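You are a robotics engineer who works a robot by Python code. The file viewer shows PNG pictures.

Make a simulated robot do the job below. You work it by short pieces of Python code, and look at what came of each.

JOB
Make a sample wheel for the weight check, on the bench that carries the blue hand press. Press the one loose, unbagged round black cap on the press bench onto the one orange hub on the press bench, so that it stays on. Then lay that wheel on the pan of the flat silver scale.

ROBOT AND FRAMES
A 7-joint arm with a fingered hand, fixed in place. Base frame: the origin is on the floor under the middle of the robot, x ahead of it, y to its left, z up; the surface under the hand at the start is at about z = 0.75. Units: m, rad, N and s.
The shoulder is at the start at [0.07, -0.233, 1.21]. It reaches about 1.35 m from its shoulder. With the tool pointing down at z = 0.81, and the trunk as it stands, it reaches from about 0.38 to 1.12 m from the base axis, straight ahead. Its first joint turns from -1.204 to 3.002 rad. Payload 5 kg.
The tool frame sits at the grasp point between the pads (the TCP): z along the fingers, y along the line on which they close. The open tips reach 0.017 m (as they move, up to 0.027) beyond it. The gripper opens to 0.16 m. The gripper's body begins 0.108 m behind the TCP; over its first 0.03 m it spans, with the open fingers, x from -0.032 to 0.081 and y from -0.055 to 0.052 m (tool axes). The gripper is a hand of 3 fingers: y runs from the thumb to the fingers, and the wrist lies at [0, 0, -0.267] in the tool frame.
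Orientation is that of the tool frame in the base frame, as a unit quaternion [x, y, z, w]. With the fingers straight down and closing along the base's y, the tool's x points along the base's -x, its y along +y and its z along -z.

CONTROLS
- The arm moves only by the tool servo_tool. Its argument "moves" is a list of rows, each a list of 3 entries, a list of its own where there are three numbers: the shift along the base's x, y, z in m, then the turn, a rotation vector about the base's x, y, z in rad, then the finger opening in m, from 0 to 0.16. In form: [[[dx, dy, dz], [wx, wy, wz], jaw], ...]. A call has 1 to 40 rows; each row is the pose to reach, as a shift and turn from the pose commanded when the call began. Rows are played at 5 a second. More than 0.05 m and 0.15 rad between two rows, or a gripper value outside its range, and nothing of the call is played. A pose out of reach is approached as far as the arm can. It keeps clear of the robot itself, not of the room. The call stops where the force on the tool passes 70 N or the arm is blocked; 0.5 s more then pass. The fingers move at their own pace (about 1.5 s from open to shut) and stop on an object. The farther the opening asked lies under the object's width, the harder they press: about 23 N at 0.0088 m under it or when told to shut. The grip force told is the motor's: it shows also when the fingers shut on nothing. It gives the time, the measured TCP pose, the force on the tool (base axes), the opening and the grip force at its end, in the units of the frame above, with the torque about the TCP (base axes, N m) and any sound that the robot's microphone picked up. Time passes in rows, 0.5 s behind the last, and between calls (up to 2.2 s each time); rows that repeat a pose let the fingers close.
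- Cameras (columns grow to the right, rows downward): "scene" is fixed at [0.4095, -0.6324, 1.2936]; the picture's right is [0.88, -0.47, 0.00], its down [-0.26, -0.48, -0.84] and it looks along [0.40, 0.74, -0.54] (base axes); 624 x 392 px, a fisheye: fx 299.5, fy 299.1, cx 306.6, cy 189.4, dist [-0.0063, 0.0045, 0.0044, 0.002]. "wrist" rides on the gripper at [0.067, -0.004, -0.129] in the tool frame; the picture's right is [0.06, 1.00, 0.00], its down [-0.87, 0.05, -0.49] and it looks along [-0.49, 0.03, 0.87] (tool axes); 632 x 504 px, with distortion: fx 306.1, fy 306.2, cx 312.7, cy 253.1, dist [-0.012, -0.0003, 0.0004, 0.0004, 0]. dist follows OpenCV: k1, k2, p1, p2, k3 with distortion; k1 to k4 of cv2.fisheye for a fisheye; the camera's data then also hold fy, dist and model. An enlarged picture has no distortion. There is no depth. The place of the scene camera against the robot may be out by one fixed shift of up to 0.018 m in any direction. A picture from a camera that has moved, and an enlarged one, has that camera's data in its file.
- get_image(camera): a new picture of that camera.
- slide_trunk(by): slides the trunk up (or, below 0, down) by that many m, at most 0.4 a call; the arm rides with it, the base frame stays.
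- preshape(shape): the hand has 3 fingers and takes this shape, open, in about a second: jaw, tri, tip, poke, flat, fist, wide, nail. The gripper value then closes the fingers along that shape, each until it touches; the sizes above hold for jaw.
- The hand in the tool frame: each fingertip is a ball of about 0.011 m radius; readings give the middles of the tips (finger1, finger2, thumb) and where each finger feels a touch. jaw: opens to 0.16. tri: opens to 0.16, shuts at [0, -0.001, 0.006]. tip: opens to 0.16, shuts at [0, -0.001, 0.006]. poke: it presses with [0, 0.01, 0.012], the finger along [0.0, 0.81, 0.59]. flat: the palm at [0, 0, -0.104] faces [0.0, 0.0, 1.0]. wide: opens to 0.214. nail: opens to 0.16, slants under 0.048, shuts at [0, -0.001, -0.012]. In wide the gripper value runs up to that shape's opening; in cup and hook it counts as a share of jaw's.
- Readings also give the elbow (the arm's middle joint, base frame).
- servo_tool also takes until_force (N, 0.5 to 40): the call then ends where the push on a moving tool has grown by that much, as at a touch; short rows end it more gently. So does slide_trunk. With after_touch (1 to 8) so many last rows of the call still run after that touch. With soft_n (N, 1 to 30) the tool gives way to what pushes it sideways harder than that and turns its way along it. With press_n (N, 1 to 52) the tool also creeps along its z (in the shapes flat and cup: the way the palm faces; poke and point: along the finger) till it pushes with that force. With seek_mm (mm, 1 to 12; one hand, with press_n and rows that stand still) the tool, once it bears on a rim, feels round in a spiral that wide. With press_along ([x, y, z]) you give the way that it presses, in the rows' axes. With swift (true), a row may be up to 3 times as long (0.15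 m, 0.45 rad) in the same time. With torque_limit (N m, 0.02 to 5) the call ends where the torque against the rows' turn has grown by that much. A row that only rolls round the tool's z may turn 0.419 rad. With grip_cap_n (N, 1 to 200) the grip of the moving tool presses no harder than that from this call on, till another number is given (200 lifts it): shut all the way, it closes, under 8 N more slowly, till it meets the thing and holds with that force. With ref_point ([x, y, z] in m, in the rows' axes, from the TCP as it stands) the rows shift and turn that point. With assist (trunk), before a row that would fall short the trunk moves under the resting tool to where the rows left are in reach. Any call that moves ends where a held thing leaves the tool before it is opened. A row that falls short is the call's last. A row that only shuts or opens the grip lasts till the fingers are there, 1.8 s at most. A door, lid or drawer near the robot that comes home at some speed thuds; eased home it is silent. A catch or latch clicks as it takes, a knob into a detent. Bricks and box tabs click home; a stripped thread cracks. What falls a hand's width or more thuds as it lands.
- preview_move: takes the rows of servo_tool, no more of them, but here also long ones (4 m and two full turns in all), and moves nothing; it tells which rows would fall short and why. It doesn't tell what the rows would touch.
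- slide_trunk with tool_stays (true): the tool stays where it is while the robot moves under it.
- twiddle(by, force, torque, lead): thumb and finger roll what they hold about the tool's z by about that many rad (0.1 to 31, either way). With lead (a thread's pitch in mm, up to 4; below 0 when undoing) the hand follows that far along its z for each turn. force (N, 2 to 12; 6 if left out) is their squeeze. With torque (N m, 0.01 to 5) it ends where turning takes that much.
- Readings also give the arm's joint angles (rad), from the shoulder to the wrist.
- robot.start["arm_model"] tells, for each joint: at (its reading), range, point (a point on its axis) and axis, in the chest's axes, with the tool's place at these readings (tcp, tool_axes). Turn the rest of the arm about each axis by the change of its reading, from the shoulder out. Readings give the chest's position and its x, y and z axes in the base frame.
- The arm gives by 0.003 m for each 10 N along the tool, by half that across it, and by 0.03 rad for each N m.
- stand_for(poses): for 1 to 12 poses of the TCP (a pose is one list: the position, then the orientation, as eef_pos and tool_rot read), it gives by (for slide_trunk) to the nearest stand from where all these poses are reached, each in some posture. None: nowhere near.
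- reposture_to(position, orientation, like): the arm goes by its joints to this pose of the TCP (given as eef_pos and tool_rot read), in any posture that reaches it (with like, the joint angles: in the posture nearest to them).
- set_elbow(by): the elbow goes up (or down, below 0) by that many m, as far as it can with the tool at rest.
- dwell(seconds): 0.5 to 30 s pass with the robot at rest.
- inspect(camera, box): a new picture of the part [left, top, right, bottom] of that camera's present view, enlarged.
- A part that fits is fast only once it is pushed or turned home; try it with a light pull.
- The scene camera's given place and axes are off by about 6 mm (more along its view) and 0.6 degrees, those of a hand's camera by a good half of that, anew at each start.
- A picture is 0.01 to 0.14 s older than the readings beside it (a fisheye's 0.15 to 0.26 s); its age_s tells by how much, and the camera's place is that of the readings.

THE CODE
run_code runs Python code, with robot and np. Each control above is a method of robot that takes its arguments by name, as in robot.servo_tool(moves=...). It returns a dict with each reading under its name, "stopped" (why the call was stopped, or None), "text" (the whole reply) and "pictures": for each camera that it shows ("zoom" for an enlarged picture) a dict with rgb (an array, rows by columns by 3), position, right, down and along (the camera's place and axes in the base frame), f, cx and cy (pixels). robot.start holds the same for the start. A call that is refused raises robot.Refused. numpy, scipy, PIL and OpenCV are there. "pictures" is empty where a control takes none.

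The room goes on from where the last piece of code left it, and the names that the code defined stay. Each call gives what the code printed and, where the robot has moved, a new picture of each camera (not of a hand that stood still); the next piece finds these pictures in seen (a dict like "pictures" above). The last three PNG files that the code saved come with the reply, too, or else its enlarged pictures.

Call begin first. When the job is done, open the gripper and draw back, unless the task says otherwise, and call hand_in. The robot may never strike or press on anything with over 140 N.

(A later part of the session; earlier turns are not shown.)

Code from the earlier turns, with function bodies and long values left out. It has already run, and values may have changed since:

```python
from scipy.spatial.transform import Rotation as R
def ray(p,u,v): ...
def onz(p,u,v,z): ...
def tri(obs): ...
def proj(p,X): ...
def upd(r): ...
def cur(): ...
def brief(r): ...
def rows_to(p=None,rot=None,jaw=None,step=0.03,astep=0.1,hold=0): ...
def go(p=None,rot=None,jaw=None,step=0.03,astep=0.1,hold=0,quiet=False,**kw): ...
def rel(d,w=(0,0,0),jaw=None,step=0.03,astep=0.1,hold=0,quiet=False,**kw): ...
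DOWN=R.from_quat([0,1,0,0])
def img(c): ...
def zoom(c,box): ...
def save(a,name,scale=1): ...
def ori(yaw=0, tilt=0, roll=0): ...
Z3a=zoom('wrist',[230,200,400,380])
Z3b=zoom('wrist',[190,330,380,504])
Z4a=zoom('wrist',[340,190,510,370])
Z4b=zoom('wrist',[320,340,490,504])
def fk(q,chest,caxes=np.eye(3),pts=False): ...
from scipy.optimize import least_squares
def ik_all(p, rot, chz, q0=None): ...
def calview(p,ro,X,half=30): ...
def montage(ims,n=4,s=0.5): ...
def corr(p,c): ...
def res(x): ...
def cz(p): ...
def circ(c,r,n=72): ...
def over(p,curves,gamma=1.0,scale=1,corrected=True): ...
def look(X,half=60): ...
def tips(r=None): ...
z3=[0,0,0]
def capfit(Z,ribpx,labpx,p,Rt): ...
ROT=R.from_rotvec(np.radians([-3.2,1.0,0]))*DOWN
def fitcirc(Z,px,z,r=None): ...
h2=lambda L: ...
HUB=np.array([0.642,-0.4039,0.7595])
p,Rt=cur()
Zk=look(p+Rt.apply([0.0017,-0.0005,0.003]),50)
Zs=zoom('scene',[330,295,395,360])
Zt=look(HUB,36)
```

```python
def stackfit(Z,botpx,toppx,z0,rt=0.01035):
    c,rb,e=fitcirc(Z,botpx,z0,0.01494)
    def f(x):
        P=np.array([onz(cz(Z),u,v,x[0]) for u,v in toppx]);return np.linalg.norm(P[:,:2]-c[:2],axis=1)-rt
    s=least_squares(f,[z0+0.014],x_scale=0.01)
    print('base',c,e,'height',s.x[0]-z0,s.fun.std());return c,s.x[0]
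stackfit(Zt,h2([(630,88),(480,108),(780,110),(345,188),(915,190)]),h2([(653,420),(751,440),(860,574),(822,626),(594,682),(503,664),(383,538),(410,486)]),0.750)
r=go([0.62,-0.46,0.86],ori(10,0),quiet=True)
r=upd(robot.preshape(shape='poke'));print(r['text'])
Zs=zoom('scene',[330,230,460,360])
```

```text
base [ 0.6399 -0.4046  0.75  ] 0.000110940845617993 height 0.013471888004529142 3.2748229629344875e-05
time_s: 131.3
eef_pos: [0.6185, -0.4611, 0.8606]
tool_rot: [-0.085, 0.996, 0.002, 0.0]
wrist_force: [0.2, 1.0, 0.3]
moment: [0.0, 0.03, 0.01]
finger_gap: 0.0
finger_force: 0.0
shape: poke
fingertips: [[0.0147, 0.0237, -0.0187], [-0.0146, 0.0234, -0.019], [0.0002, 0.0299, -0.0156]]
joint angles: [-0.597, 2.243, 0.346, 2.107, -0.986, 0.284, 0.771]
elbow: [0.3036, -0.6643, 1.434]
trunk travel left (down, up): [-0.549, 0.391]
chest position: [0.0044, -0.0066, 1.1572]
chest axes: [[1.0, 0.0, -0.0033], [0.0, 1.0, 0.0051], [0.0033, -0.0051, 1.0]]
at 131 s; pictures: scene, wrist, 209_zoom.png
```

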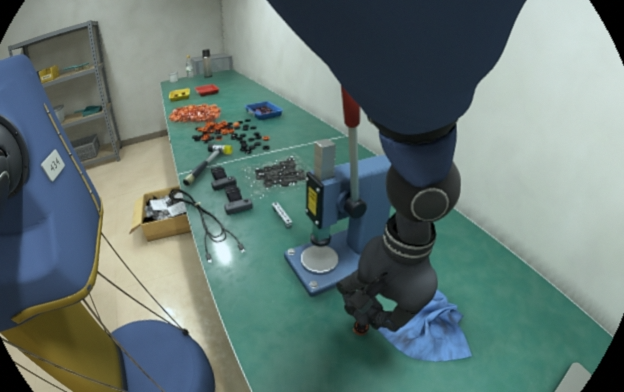

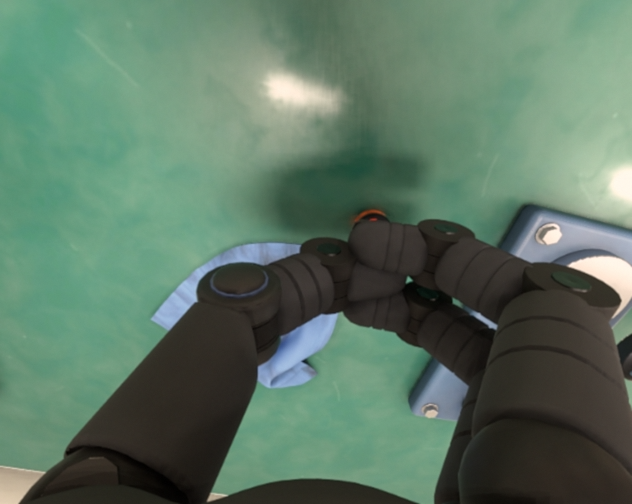

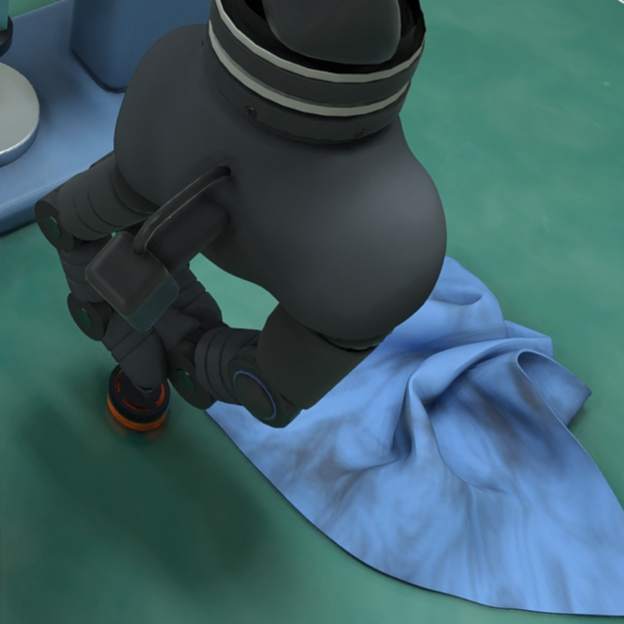

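```python
r=upd(robot.dwell(seconds=1.5));brief(r);print(r['fingertips'])
r=upd(robot.preshape(shape='jaw'));brief(r);print(r['fingertips'])
r=upd(robot.preshape(shape='poke'));brief(r);print(r['fingertips'])
r=upd(robot.dwell(seconds=1.5));brief(r);print(r['fingertips'])
Zs=zoom('scene',[330,230,460,360])
```

```text
t 132.8 pos [0.6186, -0.4611, 0.8605] q [-0.085, 0.996, 0.002, -0.001] F [0.1, 0.3, 0.2] M [0.0, 0.0, -0.01] gap 0.0 gf 0.0 stop None
    mean force [-0.14, -0.01, 0.12]
[[0.015, 0.023, -0.0208], [-0.0147, 0.0235, -0.022], [-0.0003, 0.0285, -0.0185]]
t 133.7 pos [0.6185, -0.4612, 0.8605] q [-0.085, 0.996, 0.002, -0.001] F [0.3, -0.1, 0.3] M [0.02, 0.0, 0.01] gap 0.159 gf 0.1 stop None
[[0.0152, 0.0847, 0.0079], [-0.015, 0.0867, 0.0082], [0.0005, -0.0846, 0.009]]
t 135.3 pos [0.6186, -0.4611, 0.8606] q [-0.085, 0.996, 0.002, 0.0] F [-0.1, -0.1, 0.2] M [0.03, 0.0, -0.02] gap 0.0002 gf 0.1 stop None
[[0.0154, 0.0233, -0.0201], [-0.0149, 0.0238, -0.0201], [-0.0002, 0.031, -0.0168]]
t 136.8 pos [0.6186, -0.4611, 0.8605] q [-0.085, 0.996, 0.002, -0.001] F [-0.7, -0.3, -0.6] M [-0.03, 0.01, -0.04] gap 0.0002 gf 0.1 stop None
    mean force [-0.24, 0.06, -0.21]
[[0.015, 0.0232, -0.0219], [-0.0156, 0.0241, -0.0221], [0.0, 0.0297, -0.0188]]
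at 137 s; pictures: scene, wrist, 215_zoom.png
```

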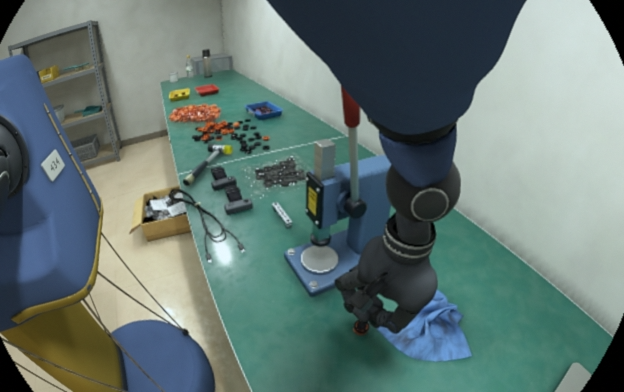

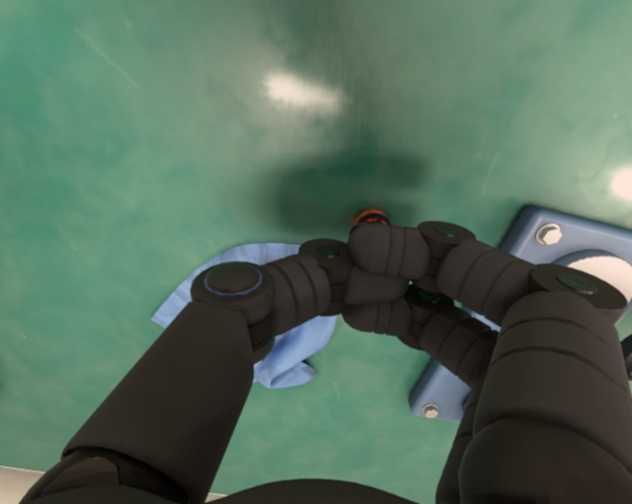

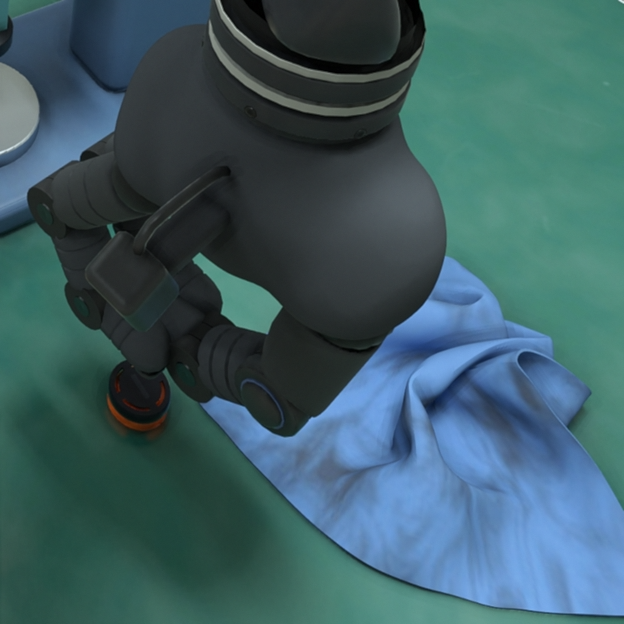

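```python
r=rel([0,0,0],jaw=0.16,hold=4);print(r['fingertips'])
r=upd(robot.preshape(shape='jaw'))
r=rel([0,0,0],jaw=0.0,hold=4,grip_cap_n=20);print(r['fingertips'])
Zs=zoom('scene',[330,230,460,360])
```

```text
t 137.8 pos [0.6186, -0.4611, 0.8605] q [-0.085, 0.996, 0.002, -0.001] F [0.0, 0.7, 0.0] M [-0.01, 0.03, 0.03] gap 0.0002 gf 0.0 stop None
    mean force [-0.05, 0.24, 0.05]
    joints allow a turn about the tool's z of [2.269, -3.84]
[[0.015, 0.0232, -0.0219], [-0.0156, 0.0241, -0.0221], [0.0, 0.0297, -0.0188]]
t 145.0 pos [0.6185, -0.4611, 0.8605] q [-0.085, 0.996, 0.002, -0.001] F [-1.1, -0.7, -0.3] M [-0.02, -0.01, 0.03] gap 0.0001 gf 20.3 stop None
    mean force [-0.02, -0.03, -0.01]
    joints allow a turn about the tool's z of [2.269, -3.84]
[[0.0153, 0.005, 0.0052], [-0.0149, 0.0061, 0.0052], [-0.0002, -0.0072, 0.003]]
at 145 s; pictures: scene, wrist, 220_zoom.png
```

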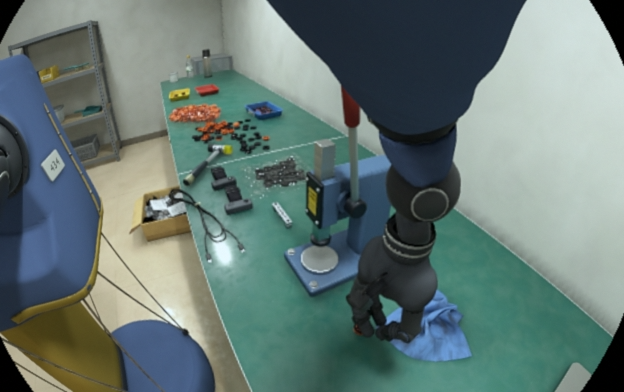

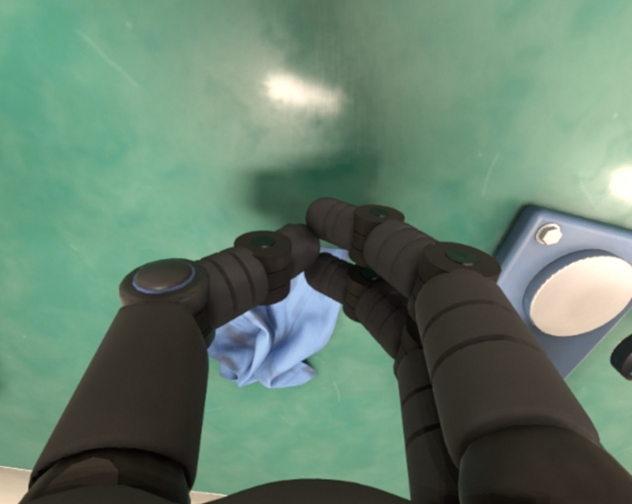

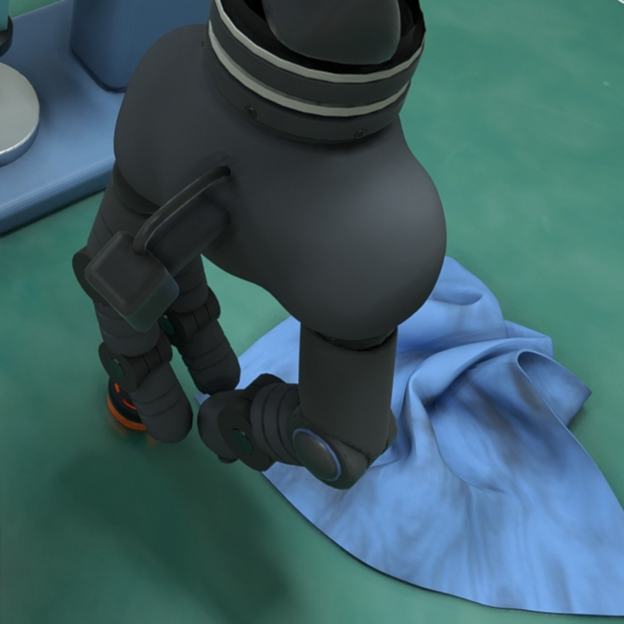

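```python
r=rel([0,0,0],jaw=0.1,hold=2,grip_cap_n=200,quiet=True)
r=upd(robot.preshape(shape='poke'));brief(r);print(r['fingertips'])
r=upd(robot.dwell(seconds=1.5));brief(r);print(r['fingertips'])
Zs=zoom('scene',[330,230,460,360])
```

```text
t 148.2 pos [0.6185, -0.4611, 0.8606] q [-0.085, 0.996, 0.002, 0.0] F [0.3, 0.4, -1.1] M [-0.01, 0.05, -0.02] gap 0.0 gf 0.0 stop None
[[0.0154, 0.0253, -0.0198], [-0.0151, 0.0252, -0.0203], [-0.0007, 0.0318, -0.0164]]
t 149.7 pos [0.6186, -0.4611, 0.8605] q [-0.085, 0.996, 0.002, -0.001] F [0.4, -0.2, -0.1] M [0.02, 0.05, 0.02] gap 0.0 gf 0.1 stop None
    mean force [-0.11, -0.28, 0.0]
[[0.0157, 0.0242, -0.0208], [-0.0152, 0.0245, -0.021], [0.0002, 0.0296, -0.0176]]
at 150 s; pictures: scene, wrist, 225_zoom.png
```

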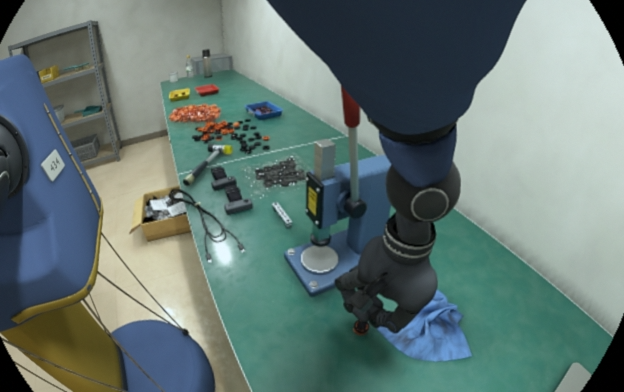

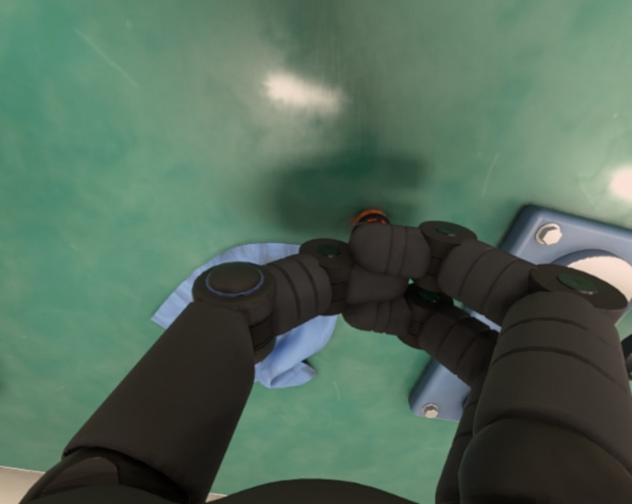

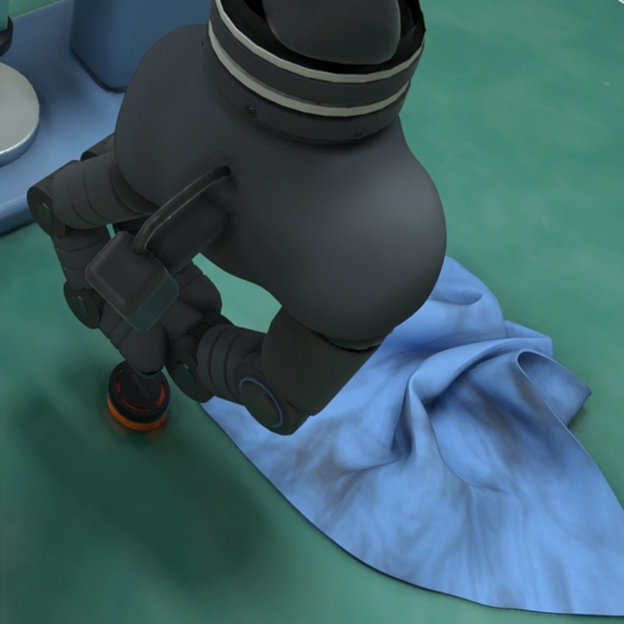

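```python
r=upd(robot.preshape(shape='jaw'))
r=go([0.595,-0.42,0.83],ori(60,0),jaw=0.08,quiet=True)
r=go([0.591,-0.404,0.80],ori(90,0),hold=2,quiet=True)
print(r['fingertips'],tips(),r['joint angles'])
Zt=look(HUB,50)
save(over(Zt,[circ([*HUB[:2],0.764],0.01035),circ(HUB-[0,0,0.0095],0.01494),tips()],0.55,1),'a.png')
```

```text
[[0.0145, 0.0502, 0.0058], [-0.0148, 0.0496, 0.0058], [0.0001, -0.0521, 0.0053]] [[ 0.5391 -0.4204  0.7927]
 [ 0.5397 -0.3911  0.7927]
 [ 0.6414 -0.406   0.7932]] [-0.689, 2.353, 0.295, 2.204, -0.805, 0.169, -0.475]
at 155 s; pictures: scene, wrist, a.png
```

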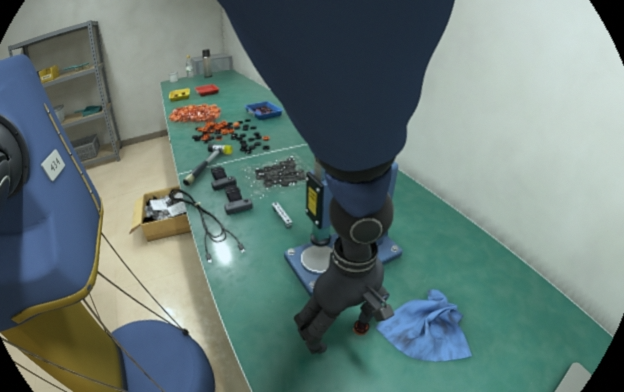

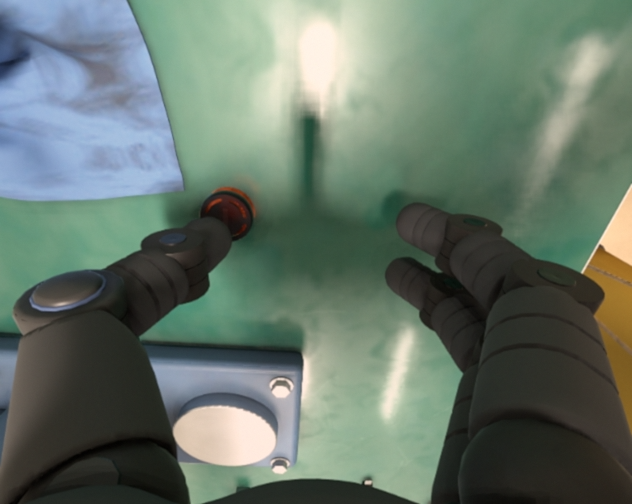

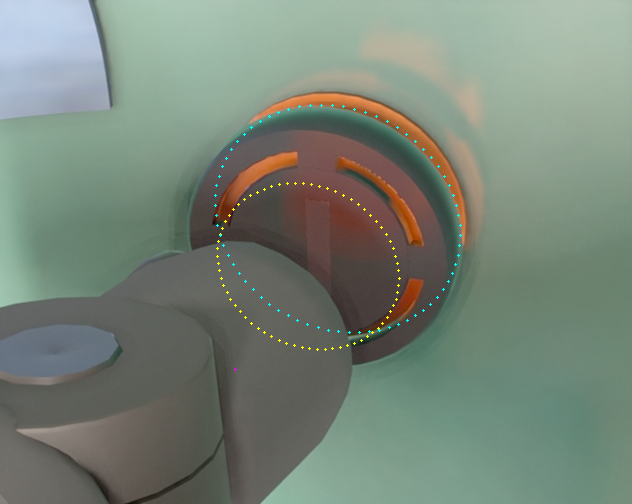

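```python
r=rel([0.001,0.002,-0.012],step=0.006,quiet=True)
r=rel([0,0,-0.012],step=0.002,until_force=2)
print(tips()[2])
for n in (10,20):
    r=upd(robot.servo_tool(moves=[[z3,z3,0.08]]*7,press_n=n));brief(r);print(r['fingertips'][2],tips()[2])
Zt=look(HUB,50)
save(over(Zt,[circ([*HUB[:2],0.764],0.01035),circ(HUB-[0,0,0.0095],0.01494),tips()],0.55,1),'a.png')
Zs=zoom('scene',[330,295,395,360]);save(255*(Zs['rgb']/255.)**0.7,'b.png')
```

```text
t 157.2 pos [0.5911, -0.4033, 0.7809] q [-0.706, 0.708, 0.001, 0.001] F [0.1, -0.4, 1.8] M [0.04, -0.04, -0.02] gap 0.0796 gf 0.1 stop stopped in row 5: the force on the tool changed by as much as was asked; the commanded pose now lies on the row's line, as far along as the tool got
    joints allow a turn about the tool's z of [3.491, -2.443]
    stopped in row 5 the force on the tool changed by as much as was asked; the commanded pose now lies on the row's line, as far along as the tool got
[ 0.6432 -0.4035  0.7756]
t 158.8 pos [0.5927, -0.4028, 0.7782] q [-0.706, 0.708, -0.006, 0.007] F [0.6, -0.6, 9.4] M [-0.02, -0.54, 0.0] gap 0.0796 gf 0.1 stop None
    mean force [0.14, -0.56, 8.26]
    touch [None, None, [0.0016, -0.0566, 0.0175]]
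    joints allow a turn about the tool's z of [3.491, -2.443]
[0.0001, -0.0521, 0.0053] [ 0.6449 -0.403   0.7739]
t 160.7 pos [0.594, -0.4013, 0.7777] q [-0.706, 0.708, -0.012, 0.013] F [0.8, -0.1, 18.7] M [-0.02, -1.06, -0.02] gap 0.0804 gf 0.1 stop None
    mean force [-0.7, -0.97, 18.13]
    touch [None, None, [0.0019, -0.0586, 0.0163]]
    joints allow a turn about the tool's z of [3.491, -2.443]
[0.0005, -0.0532, 0.0051] [ 0.6473 -0.4019  0.7745]
at 161 s; pictures: scene, wrist, a.png, b.png
```

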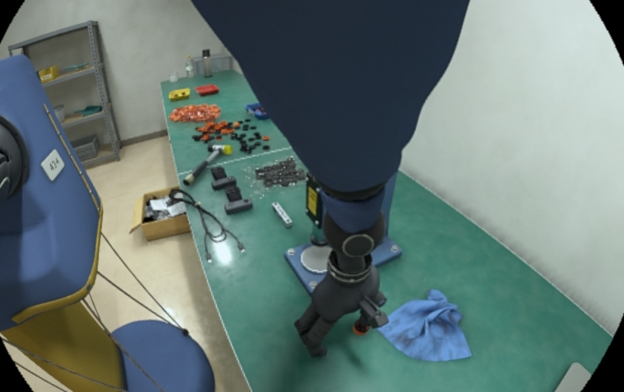

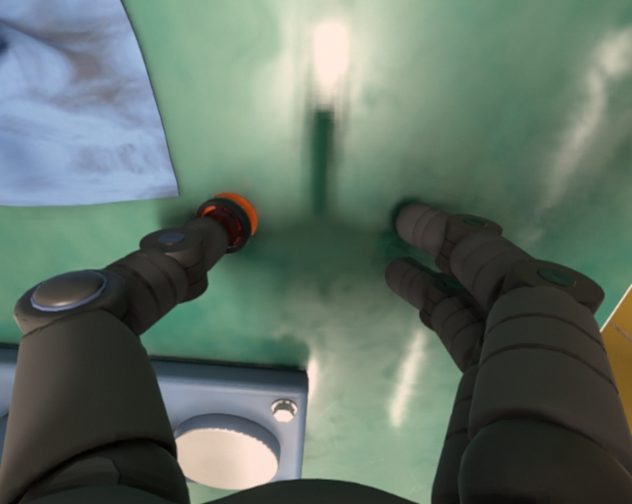

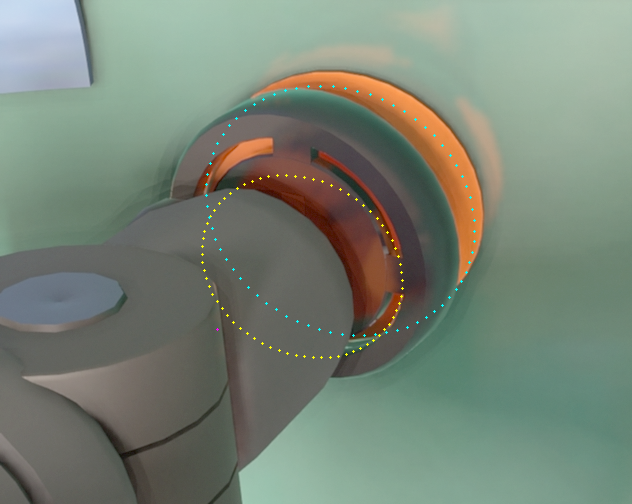

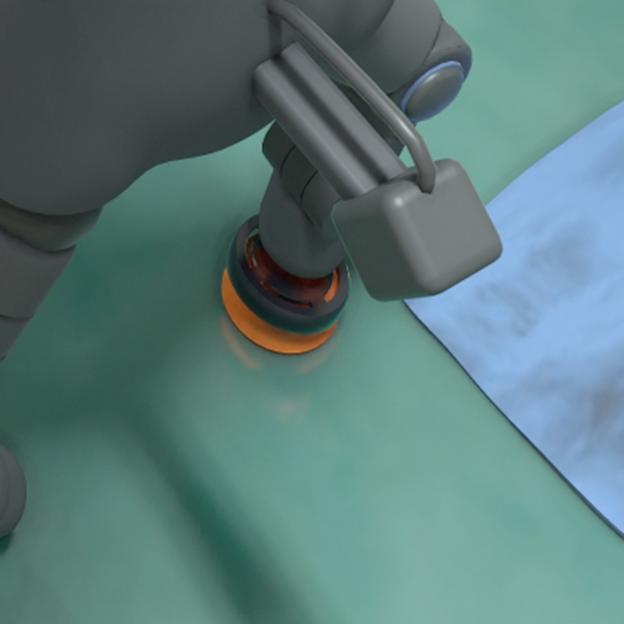

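```python
r=rel([0,0,0.008],step=0.001,hold=1)
r=rel([0,0,0.03],step=0.008,quiet=True)
r=go([0.63,-0.41,0.82],ori(90,0),jaw=0.10,hold=2,quiet=True)
Zt=look(HUB,36)
save(over(Zt,[circ([*HUB[:2],0.764],0.01035),circ(HUB-[0,0,0.0095],0.01494)],0.55,1),'a.png')
Zs=zoom('scene',[330,295,395,360]);save(255*(Zs['rgb']/255.)**0.7,'b.png')
```

```text
t 164.3 pos [0.5914, -0.4024, 0.7787] q [-0.706, 0.708, -0.001, 0.002] F [0.6, -0.1, 2.3] M [-0.02, -0.1, -0.01] gap 0.0804 gf 0.1 stop None
    touch [None, None, [-0.0002, -0.051, 0.0151]]
    joints allow a turn about the tool's z of [3.491, -2.443]
at 166 s; pictures: scene, wrist, a.png, b.png
```

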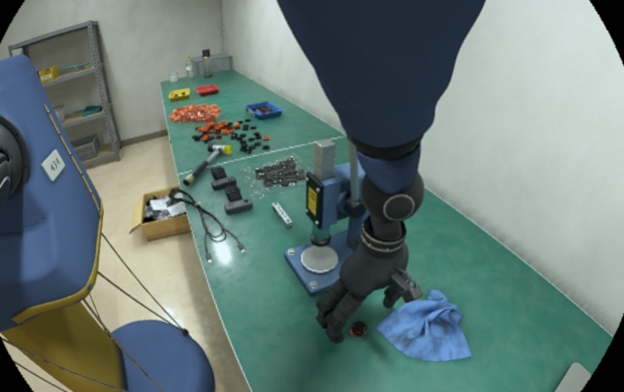

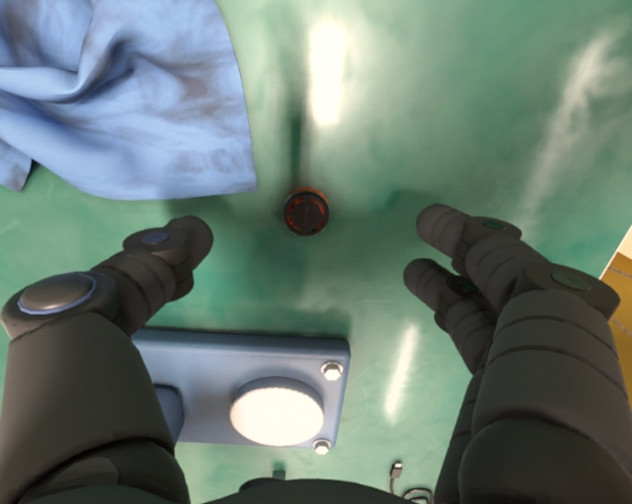

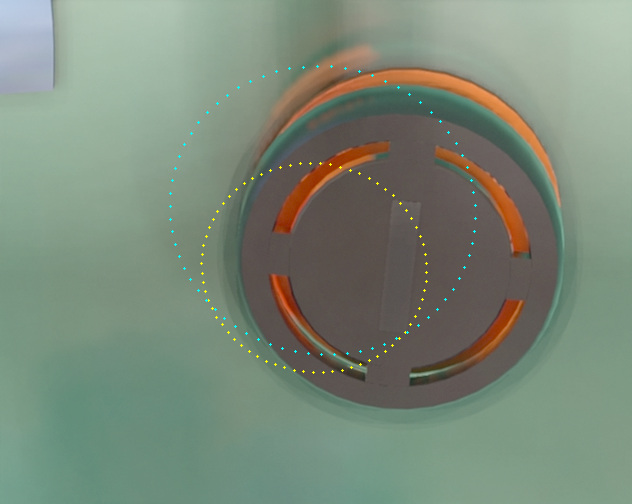

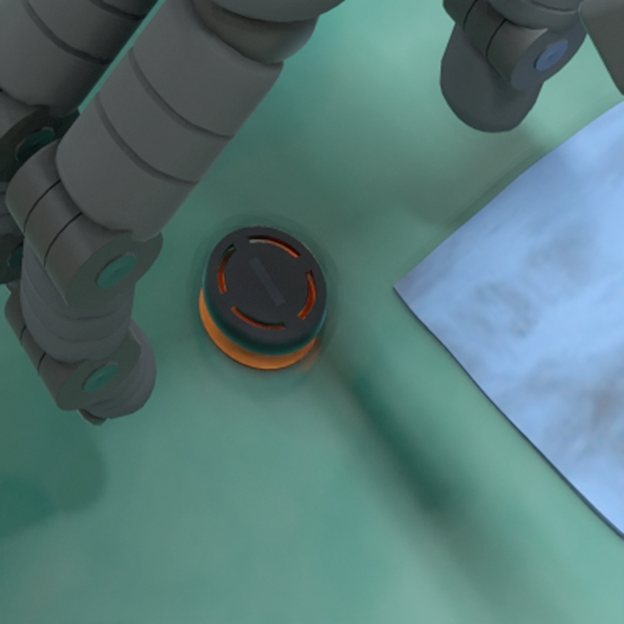

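```python
Z6=zoom('wrist',[215,345,355,470])
print('hubnow',fitcirc(Zt,[(413,68),(330,88),(500,95),(545,155),(285,125)],0.750,0.01494))
for nm,ob in {'anvil':[(Z3a,294,170),(Z4a,287,208)],'foot bot':[(Z3a,287,302),(Z4a,312,331)],'pivot':[(Z3b,211,260),(Z4b,165,257)],'plate':[(Z3b,431,93),(Z4b,378,42)]}.items():
    print(nm,tri([(cz(p),u,v) for p,u,v in ob]))
for z in (0.778,0.781,0.784):
    print(z,fitcirc(Z3a,[(197,168),(393,173),(294,129),(294,212),(230,139),(360,143),(225,198),(365,201)],z),fitcirc(Z4a,[(185,218),(390,198),(290,150),(270,267),(220,171),(360,161),(205,253),(360,238)],z))
```

```text
hubnow (array([ 0.6337, -0.4043,  0.75  ]), np.float64(0.012), np.float64(0.00014389460012084995))
anvil (array([ 0.65  , -0.2202,  0.7823]), [0.0005, 0.0005])
foot bot (array([ 0.6497, -0.2209,  0.8404]), [0.0006, 0.0006])
pivot (array([ 0.6882, -0.2877,  0.9497]), [0.0012, 0.0012])
plate (array([ 0.6281, -0.2487,  0.9002]), [0.0009, 0.0009])
0.778 (array([ 0.6495, -0.2066,  0.778 ]), np.float64(0.04337984820744468), np.float64(0.0009004570018681335)) (array([ 0.6592, -0.2144,  0.778 ]), np.float64(0.04311670892112448), np.float64(0.0006094790425489368))
0.781 (array([ 0.6495, -0.2132,  0.781 ]), np.float64(0.0425499815365193), np.float64(0.0008832310482215735)) (array([ 0.656 , -0.2174,  0.781 ]), np.float64(0.04252957336335314), np.float64(0.0006011795496941836))
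0.784 (array([ 0.6496, -0.2198,  0.784 ]), np.float64(0.04172011486559488), np.float64(0.0008660050945750339)) (array([ 0.6527, -0.2203,  0.784 ]), np.float64(0.04194243780558556), np.float64(0.0005928800568393905))
at 166 s; pictures: 248_zoom.png
```

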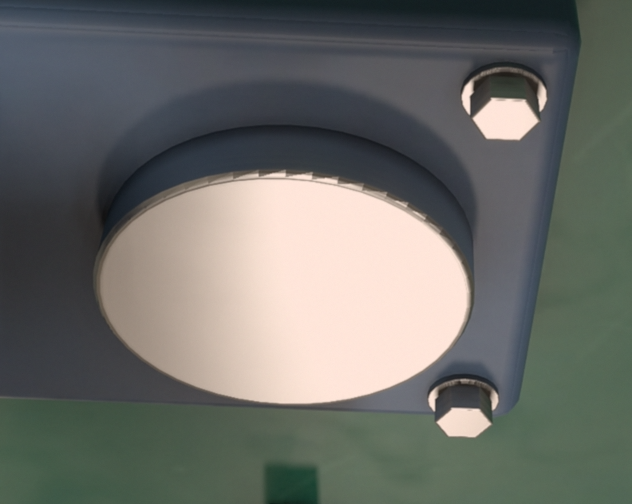

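```python
px=[(100,285),(469,297),(285,179),(290,402),(160,205),(420,222),(150,360),(420,370)]
for z in (0.781,0.784,0.786): print(z,fitcirc(Z6,px,z))
r=go([0.63,-0.41,0.83],ori(0,0),quiet=True)
r=upd(robot.preshape(shape='nail'))
r=go([0.635,-0.405,0.785],ROT,jaw=0.041,hold=4,step=0.01,quiet=True)
HUB=np.array([0.6337,-0.4043,0.7595])
Zt=look(HUB,50)
save(over(Zt,[circ([*HUB[:2],0.764],0.01035),circ(HUB-[0,0,0.0095],0.01494),tips()],0.55,1),'a.png')
brief(r)
```

```text
0.781 (array([ 0.65  , -0.2136,  0.781 ]), np.float64(0.04116645188394129), np.float64(0.00020566134068637827))
0.784 (array([ 0.6497, -0.2184,  0.784 ]), np.float64(0.04042494465451631), np.float64(0.00020195688319842592))
0.786 (array([ 0.6495, -0.2216,  0.786 ]), np.float64(0.03993060650156462), np.float64(0.00019948724487310338))
t 173.3 pos [0.6352, -0.404, 0.7852] q [0.001, 1.0, -0.026, -0.006] F [1.0, 0.0, 0.8] M [-0.03, 0.0, -0.01] gap 0.0465 gf 0.1 stop None
    mean force [0.13, 0.06, -0.16]
    joints allow a turn about the tool's z of [1.92, -4.014]
at 173 s; pictures: scene, wrist, a.png
```

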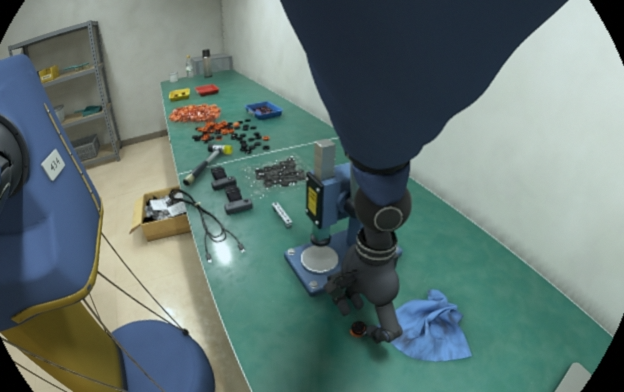

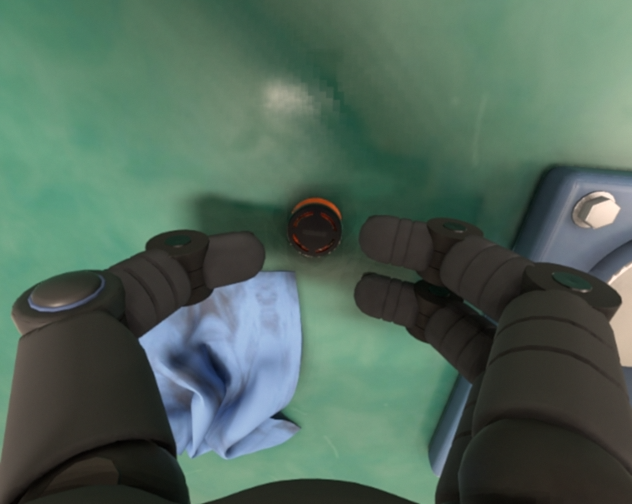

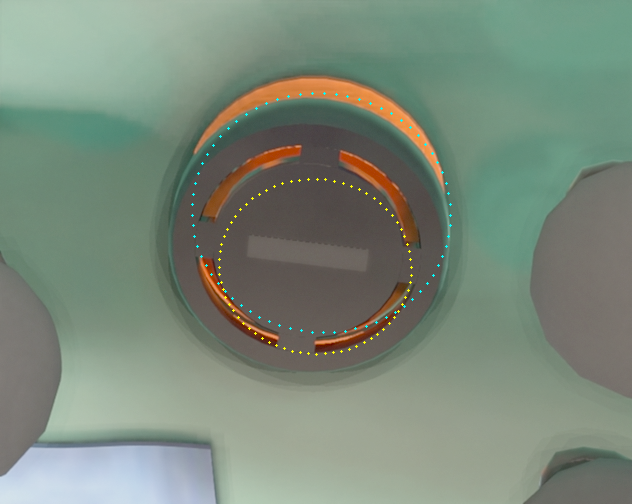

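```python
r=go([0.6332,-0.4043,0.7578],R.from_rotvec(np.radians([-2,0,0]))*DOWN,step=0.005,hold=1,quiet=True)
r=rel([0,0,0],jaw=0.0,hold=6,grip_cap_n=5);print(r['fingertips'])
r=rel([0,0,0.024],step=0.006,hold=2)
p,Rt=cur()
Zk=look(p+Rt.apply([0.0017,-0.0005,0.003]),60)
save(over(Zk,[tips()],0.55,1),'a.png')
```

```text
t 177.6 pos [0.6329, -0.4048, 0.7587] q [-0.003, 1.0, -0.02, -0.001] F [0.6, 0.3, 1.1] M [0.0, -0.01, -0.02] gap 0.0192 gf 4.9 stop None
    mean force [-0.06, 0.14, 0.48]
    touch [[0.0095, 0.0112, -0.0005], [-0.009, 0.0137, -0.0018], [-0.0013, -0.0146, -0.0033]]
    joints allow a turn about the tool's z of [1.92, -4.014]
[[0.0148, 0.018, -0.0111], [-0.0155, 0.0198, -0.0117], [0.0003, -0.0228, -0.0133]]
t 178.9 pos [0.6327, -0.4054, 0.7815] q [-0.003, 1.0, -0.02, 0.0] F [0.0, -0.1, 1.0] M [0.01, 0.01, 0.01] gap 0.0182 gf 5.5 stop None
    mean force [-0.29, -0.04, -0.35]
    touch [[0.0094, 0.0112, -0.0012], [-0.0098, 0.0132, -0.0013], [-0.0012, -0.0145, -0.0029]]
    joints allow a turn about the tool's z of [1.92, -4.014]
at 179 s; pictures: scene, wrist, a.png
```

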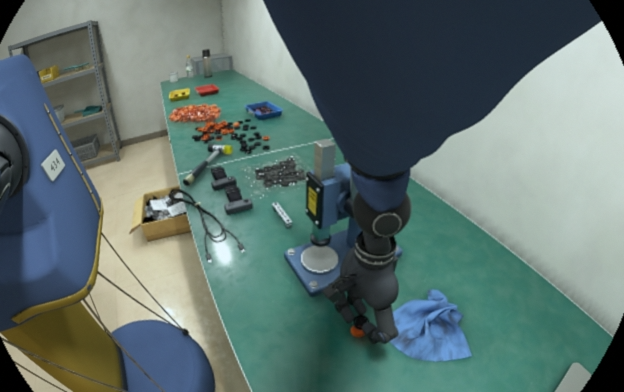

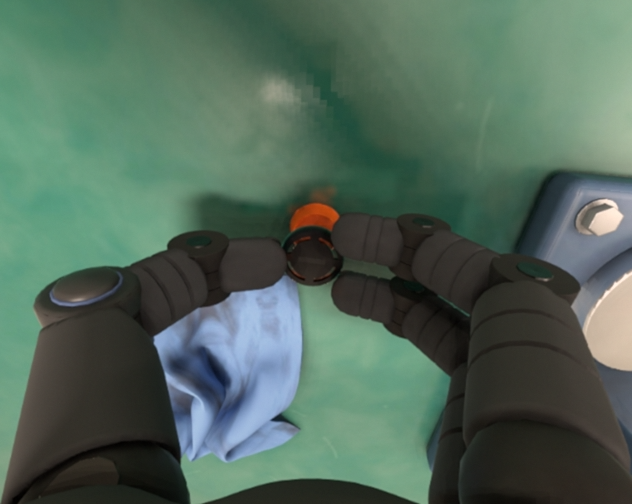

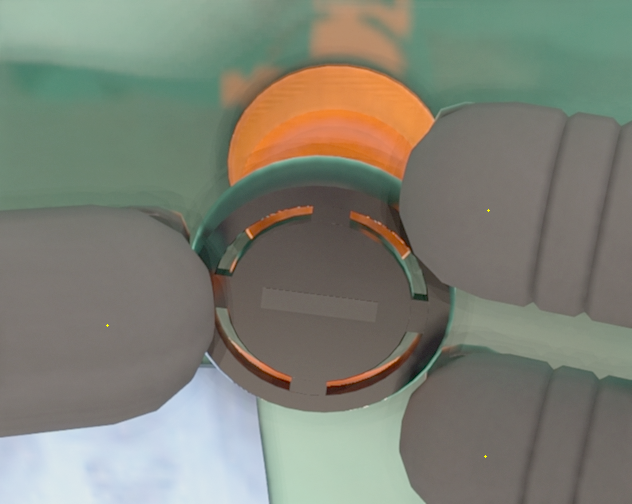

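```python
RT=ori(0,18)*R.from_euler('x',0)
RT=R.from_rotvec(np.radians([-2,0,0]))*ori(0,18)
r=go([0.66,-0.4045,0.785],RT,step=0.01,astep=0.05,hold=3)
p,Rt=cur()
Zk=look(p+Rt.apply([0.0,0,-0.005]),36);Zu=look(HUB+[-0.002,0,-0.003],40)
save((255*(Zk['rgb']/255.)**0.55),'a.png',2)
save(over(Zu,[circ(HUB,0.01245),circ(HUB-[0,0,0.0095],0.01494)],1,2),'b.png')
```

```text
t 181.0 pos [0.6598, -0.404, 0.7856] q [0.0, 0.987, -0.016, 0.158] F [0.7, 0.8, 0.8] M [0.0, 0.01, -0.02] gap 0.0183 gf 4.6 stop None
    mean force [0.3, -0.01, 0.2]
    touch [[0.0088, 0.0103, -0.001], [-0.0086, 0.0132, -0.0017], [-0.0009, -0.0155, -0.0032]]
    joints allow a turn about the tool's z of [1.92, -4.014]
at 181 s; pictures: scene, wrist, a.png, b.png
```

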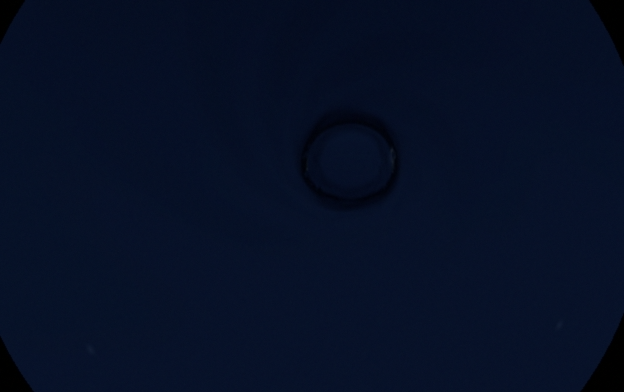

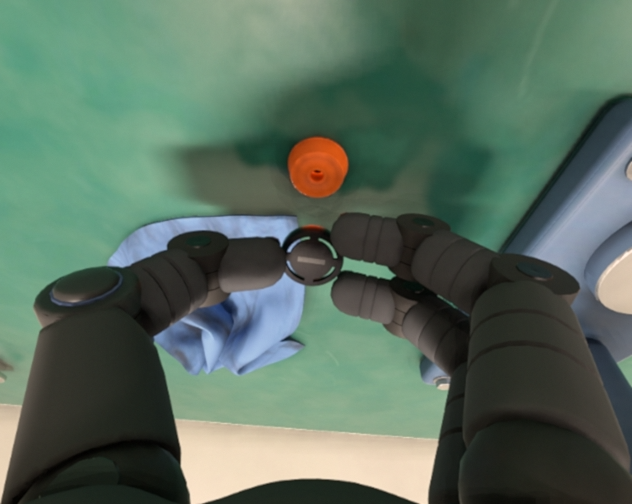

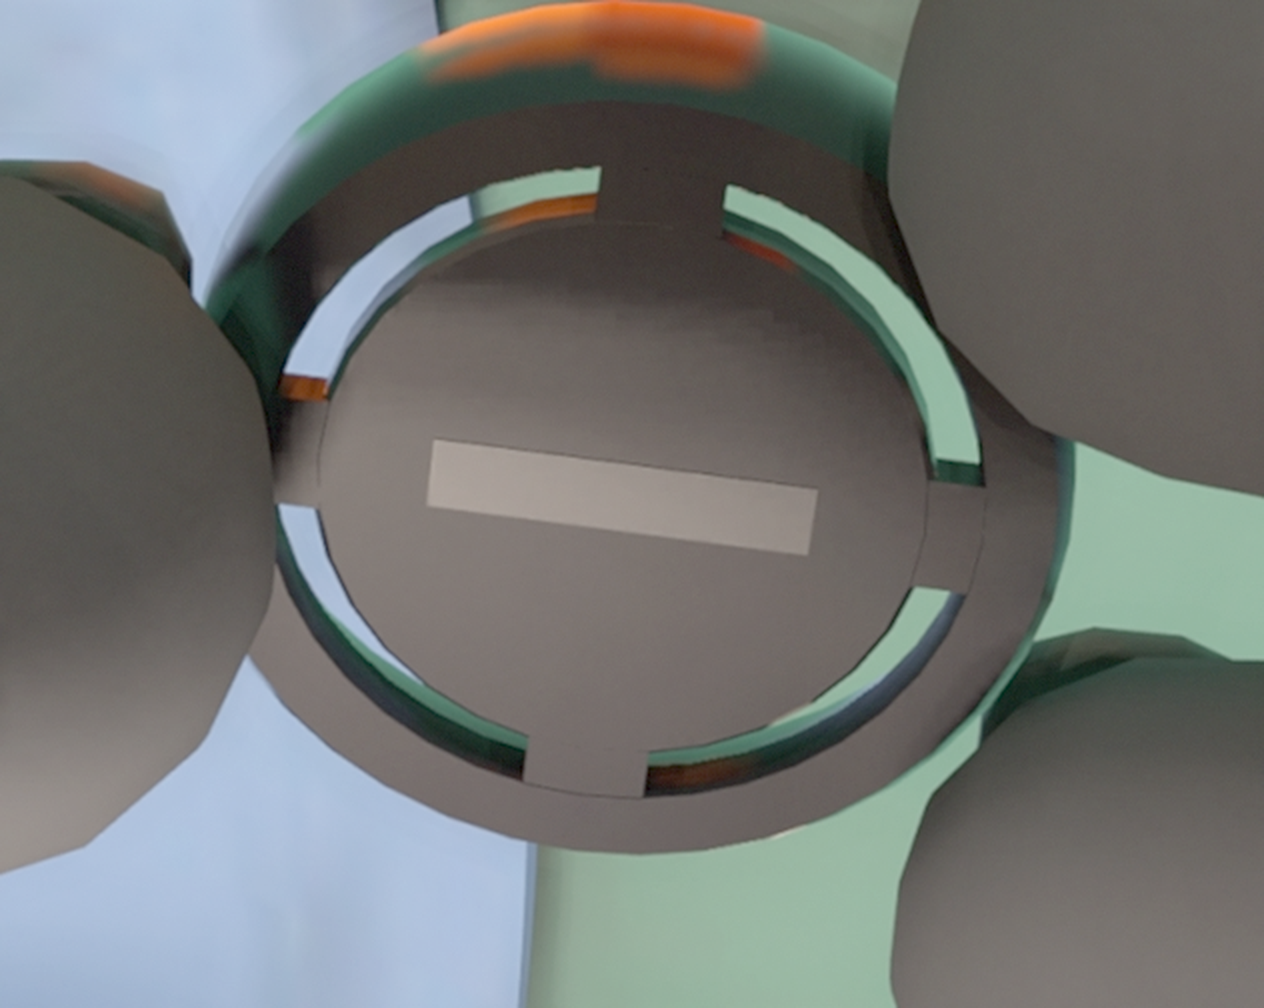

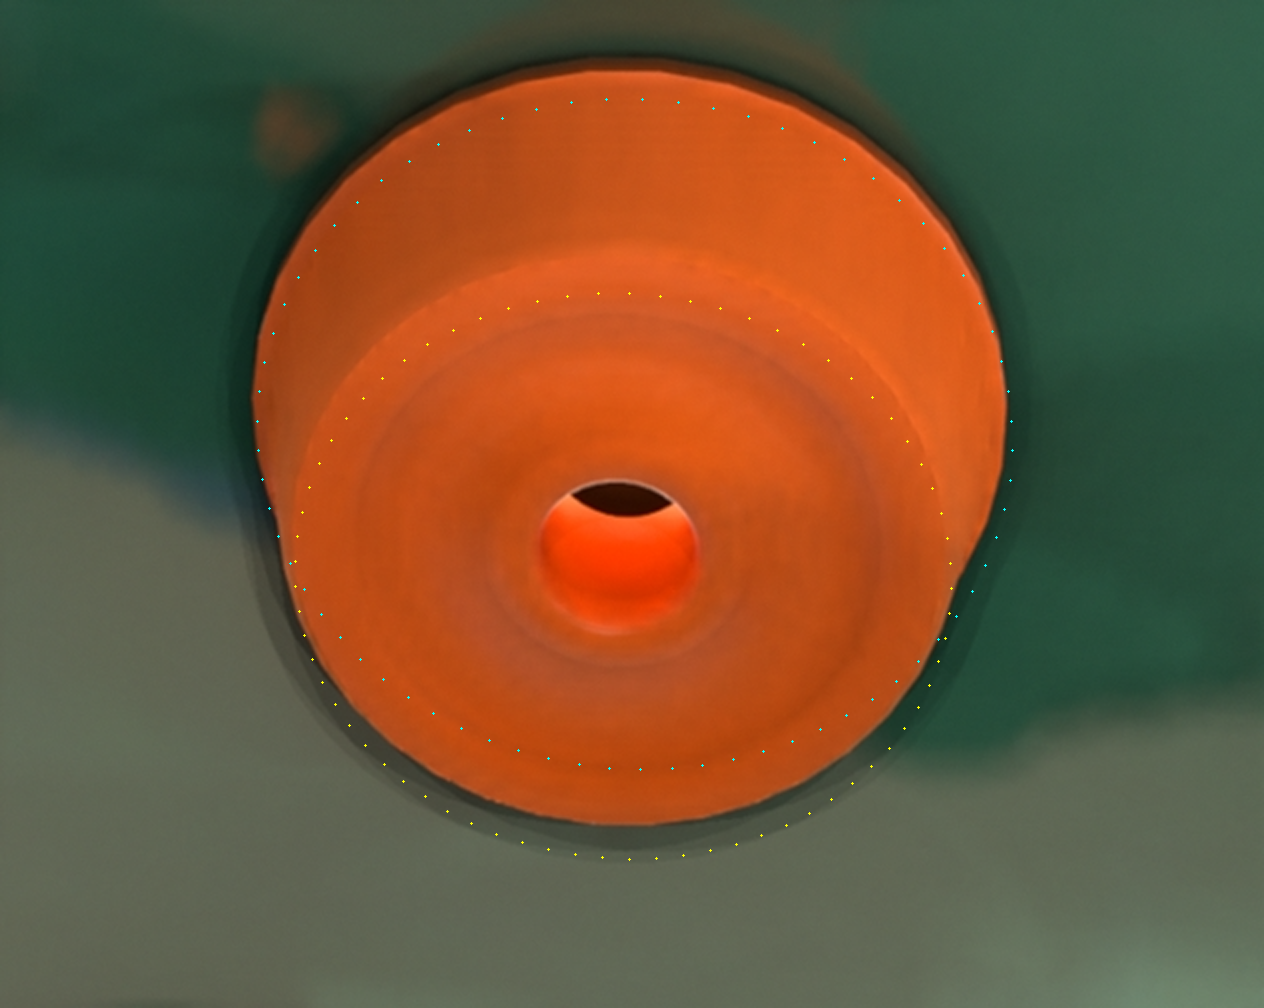

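```python
hb=fitcirc(Zu,h2([(252,400),(1007,405),(630,66),(340,182),(920,187),(270,505),(990,515)]),0.7503);print(hb)
print(fitcirc(Zu,h2([(293,560),(951,580),(625,825),(400,752),(850,752)]),0.7595))
x=capfit(Zk,h2([(595,221),(722,238),(929,480),(914,588),(648,751),(528,737),(318,509),(327,402)]),h2([(434,439),(818,490),(808,555),(427,505)]),*cur())
nrm=R.from_rotvec([x[3],x[4],0]).apply([0,0,1]);bot=x[:3]-0.006*nrm;print(bot)
d=hb[0][:2]-bot[:2];print(d)
r=rel([d[0],d[1],-0.005],step=0.008,quiet=True)
r=rel([0,0,-0.012],step=0.004,hold=2)
p,Rt=cur()
Zk=look(p+Rt.apply([0.002,0,0.002]),50)
save(over(Zk,[circ(hb[0],0.01494),circ(hb[0]+[0,0,0.0092],0.01245)],0.55,2),'a.png')
```

```text
(array([ 0.6322, -0.4046,  0.7503]), np.float64(0.014861962112887173), np.float64(5.9030798089292586e-05))
(array([ 0.6321, -0.4045,  0.7595]), np.float64(0.012471274158278603), np.float64(7.767266518317212e-05))
centre [ 0.6585 -0.4041  0.7895] in tool [-0.     -0.0002 -0.0041] tilt deg [  1.0736 -17.7381  87.3261] [0.0065 0.0013] rms 0.5994106264677319
[ 0.6604 -0.404   0.7838]
[-0.0282 -0.0006]
t 183.3 pos [0.6327, -0.4059, 0.769] q [-0.001, 0.988, -0.015, 0.156] F [0.7, -0.2, -0.3] M [-0.02, 0.02, 0.03] gap 0.0181 gf 5.0 stop None
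    mean force [0.1, -0.29, -0.07]
    touch [[0.0091, 0.0099, -0.0012], [-0.0095, 0.0134, -0.0013], [-0.0013, -0.0159, -0.0025]]
    joints allow a turn about the tool's z of [1.92, -4.014]
at 183 s; pictures: scene, wrist, a.png
```

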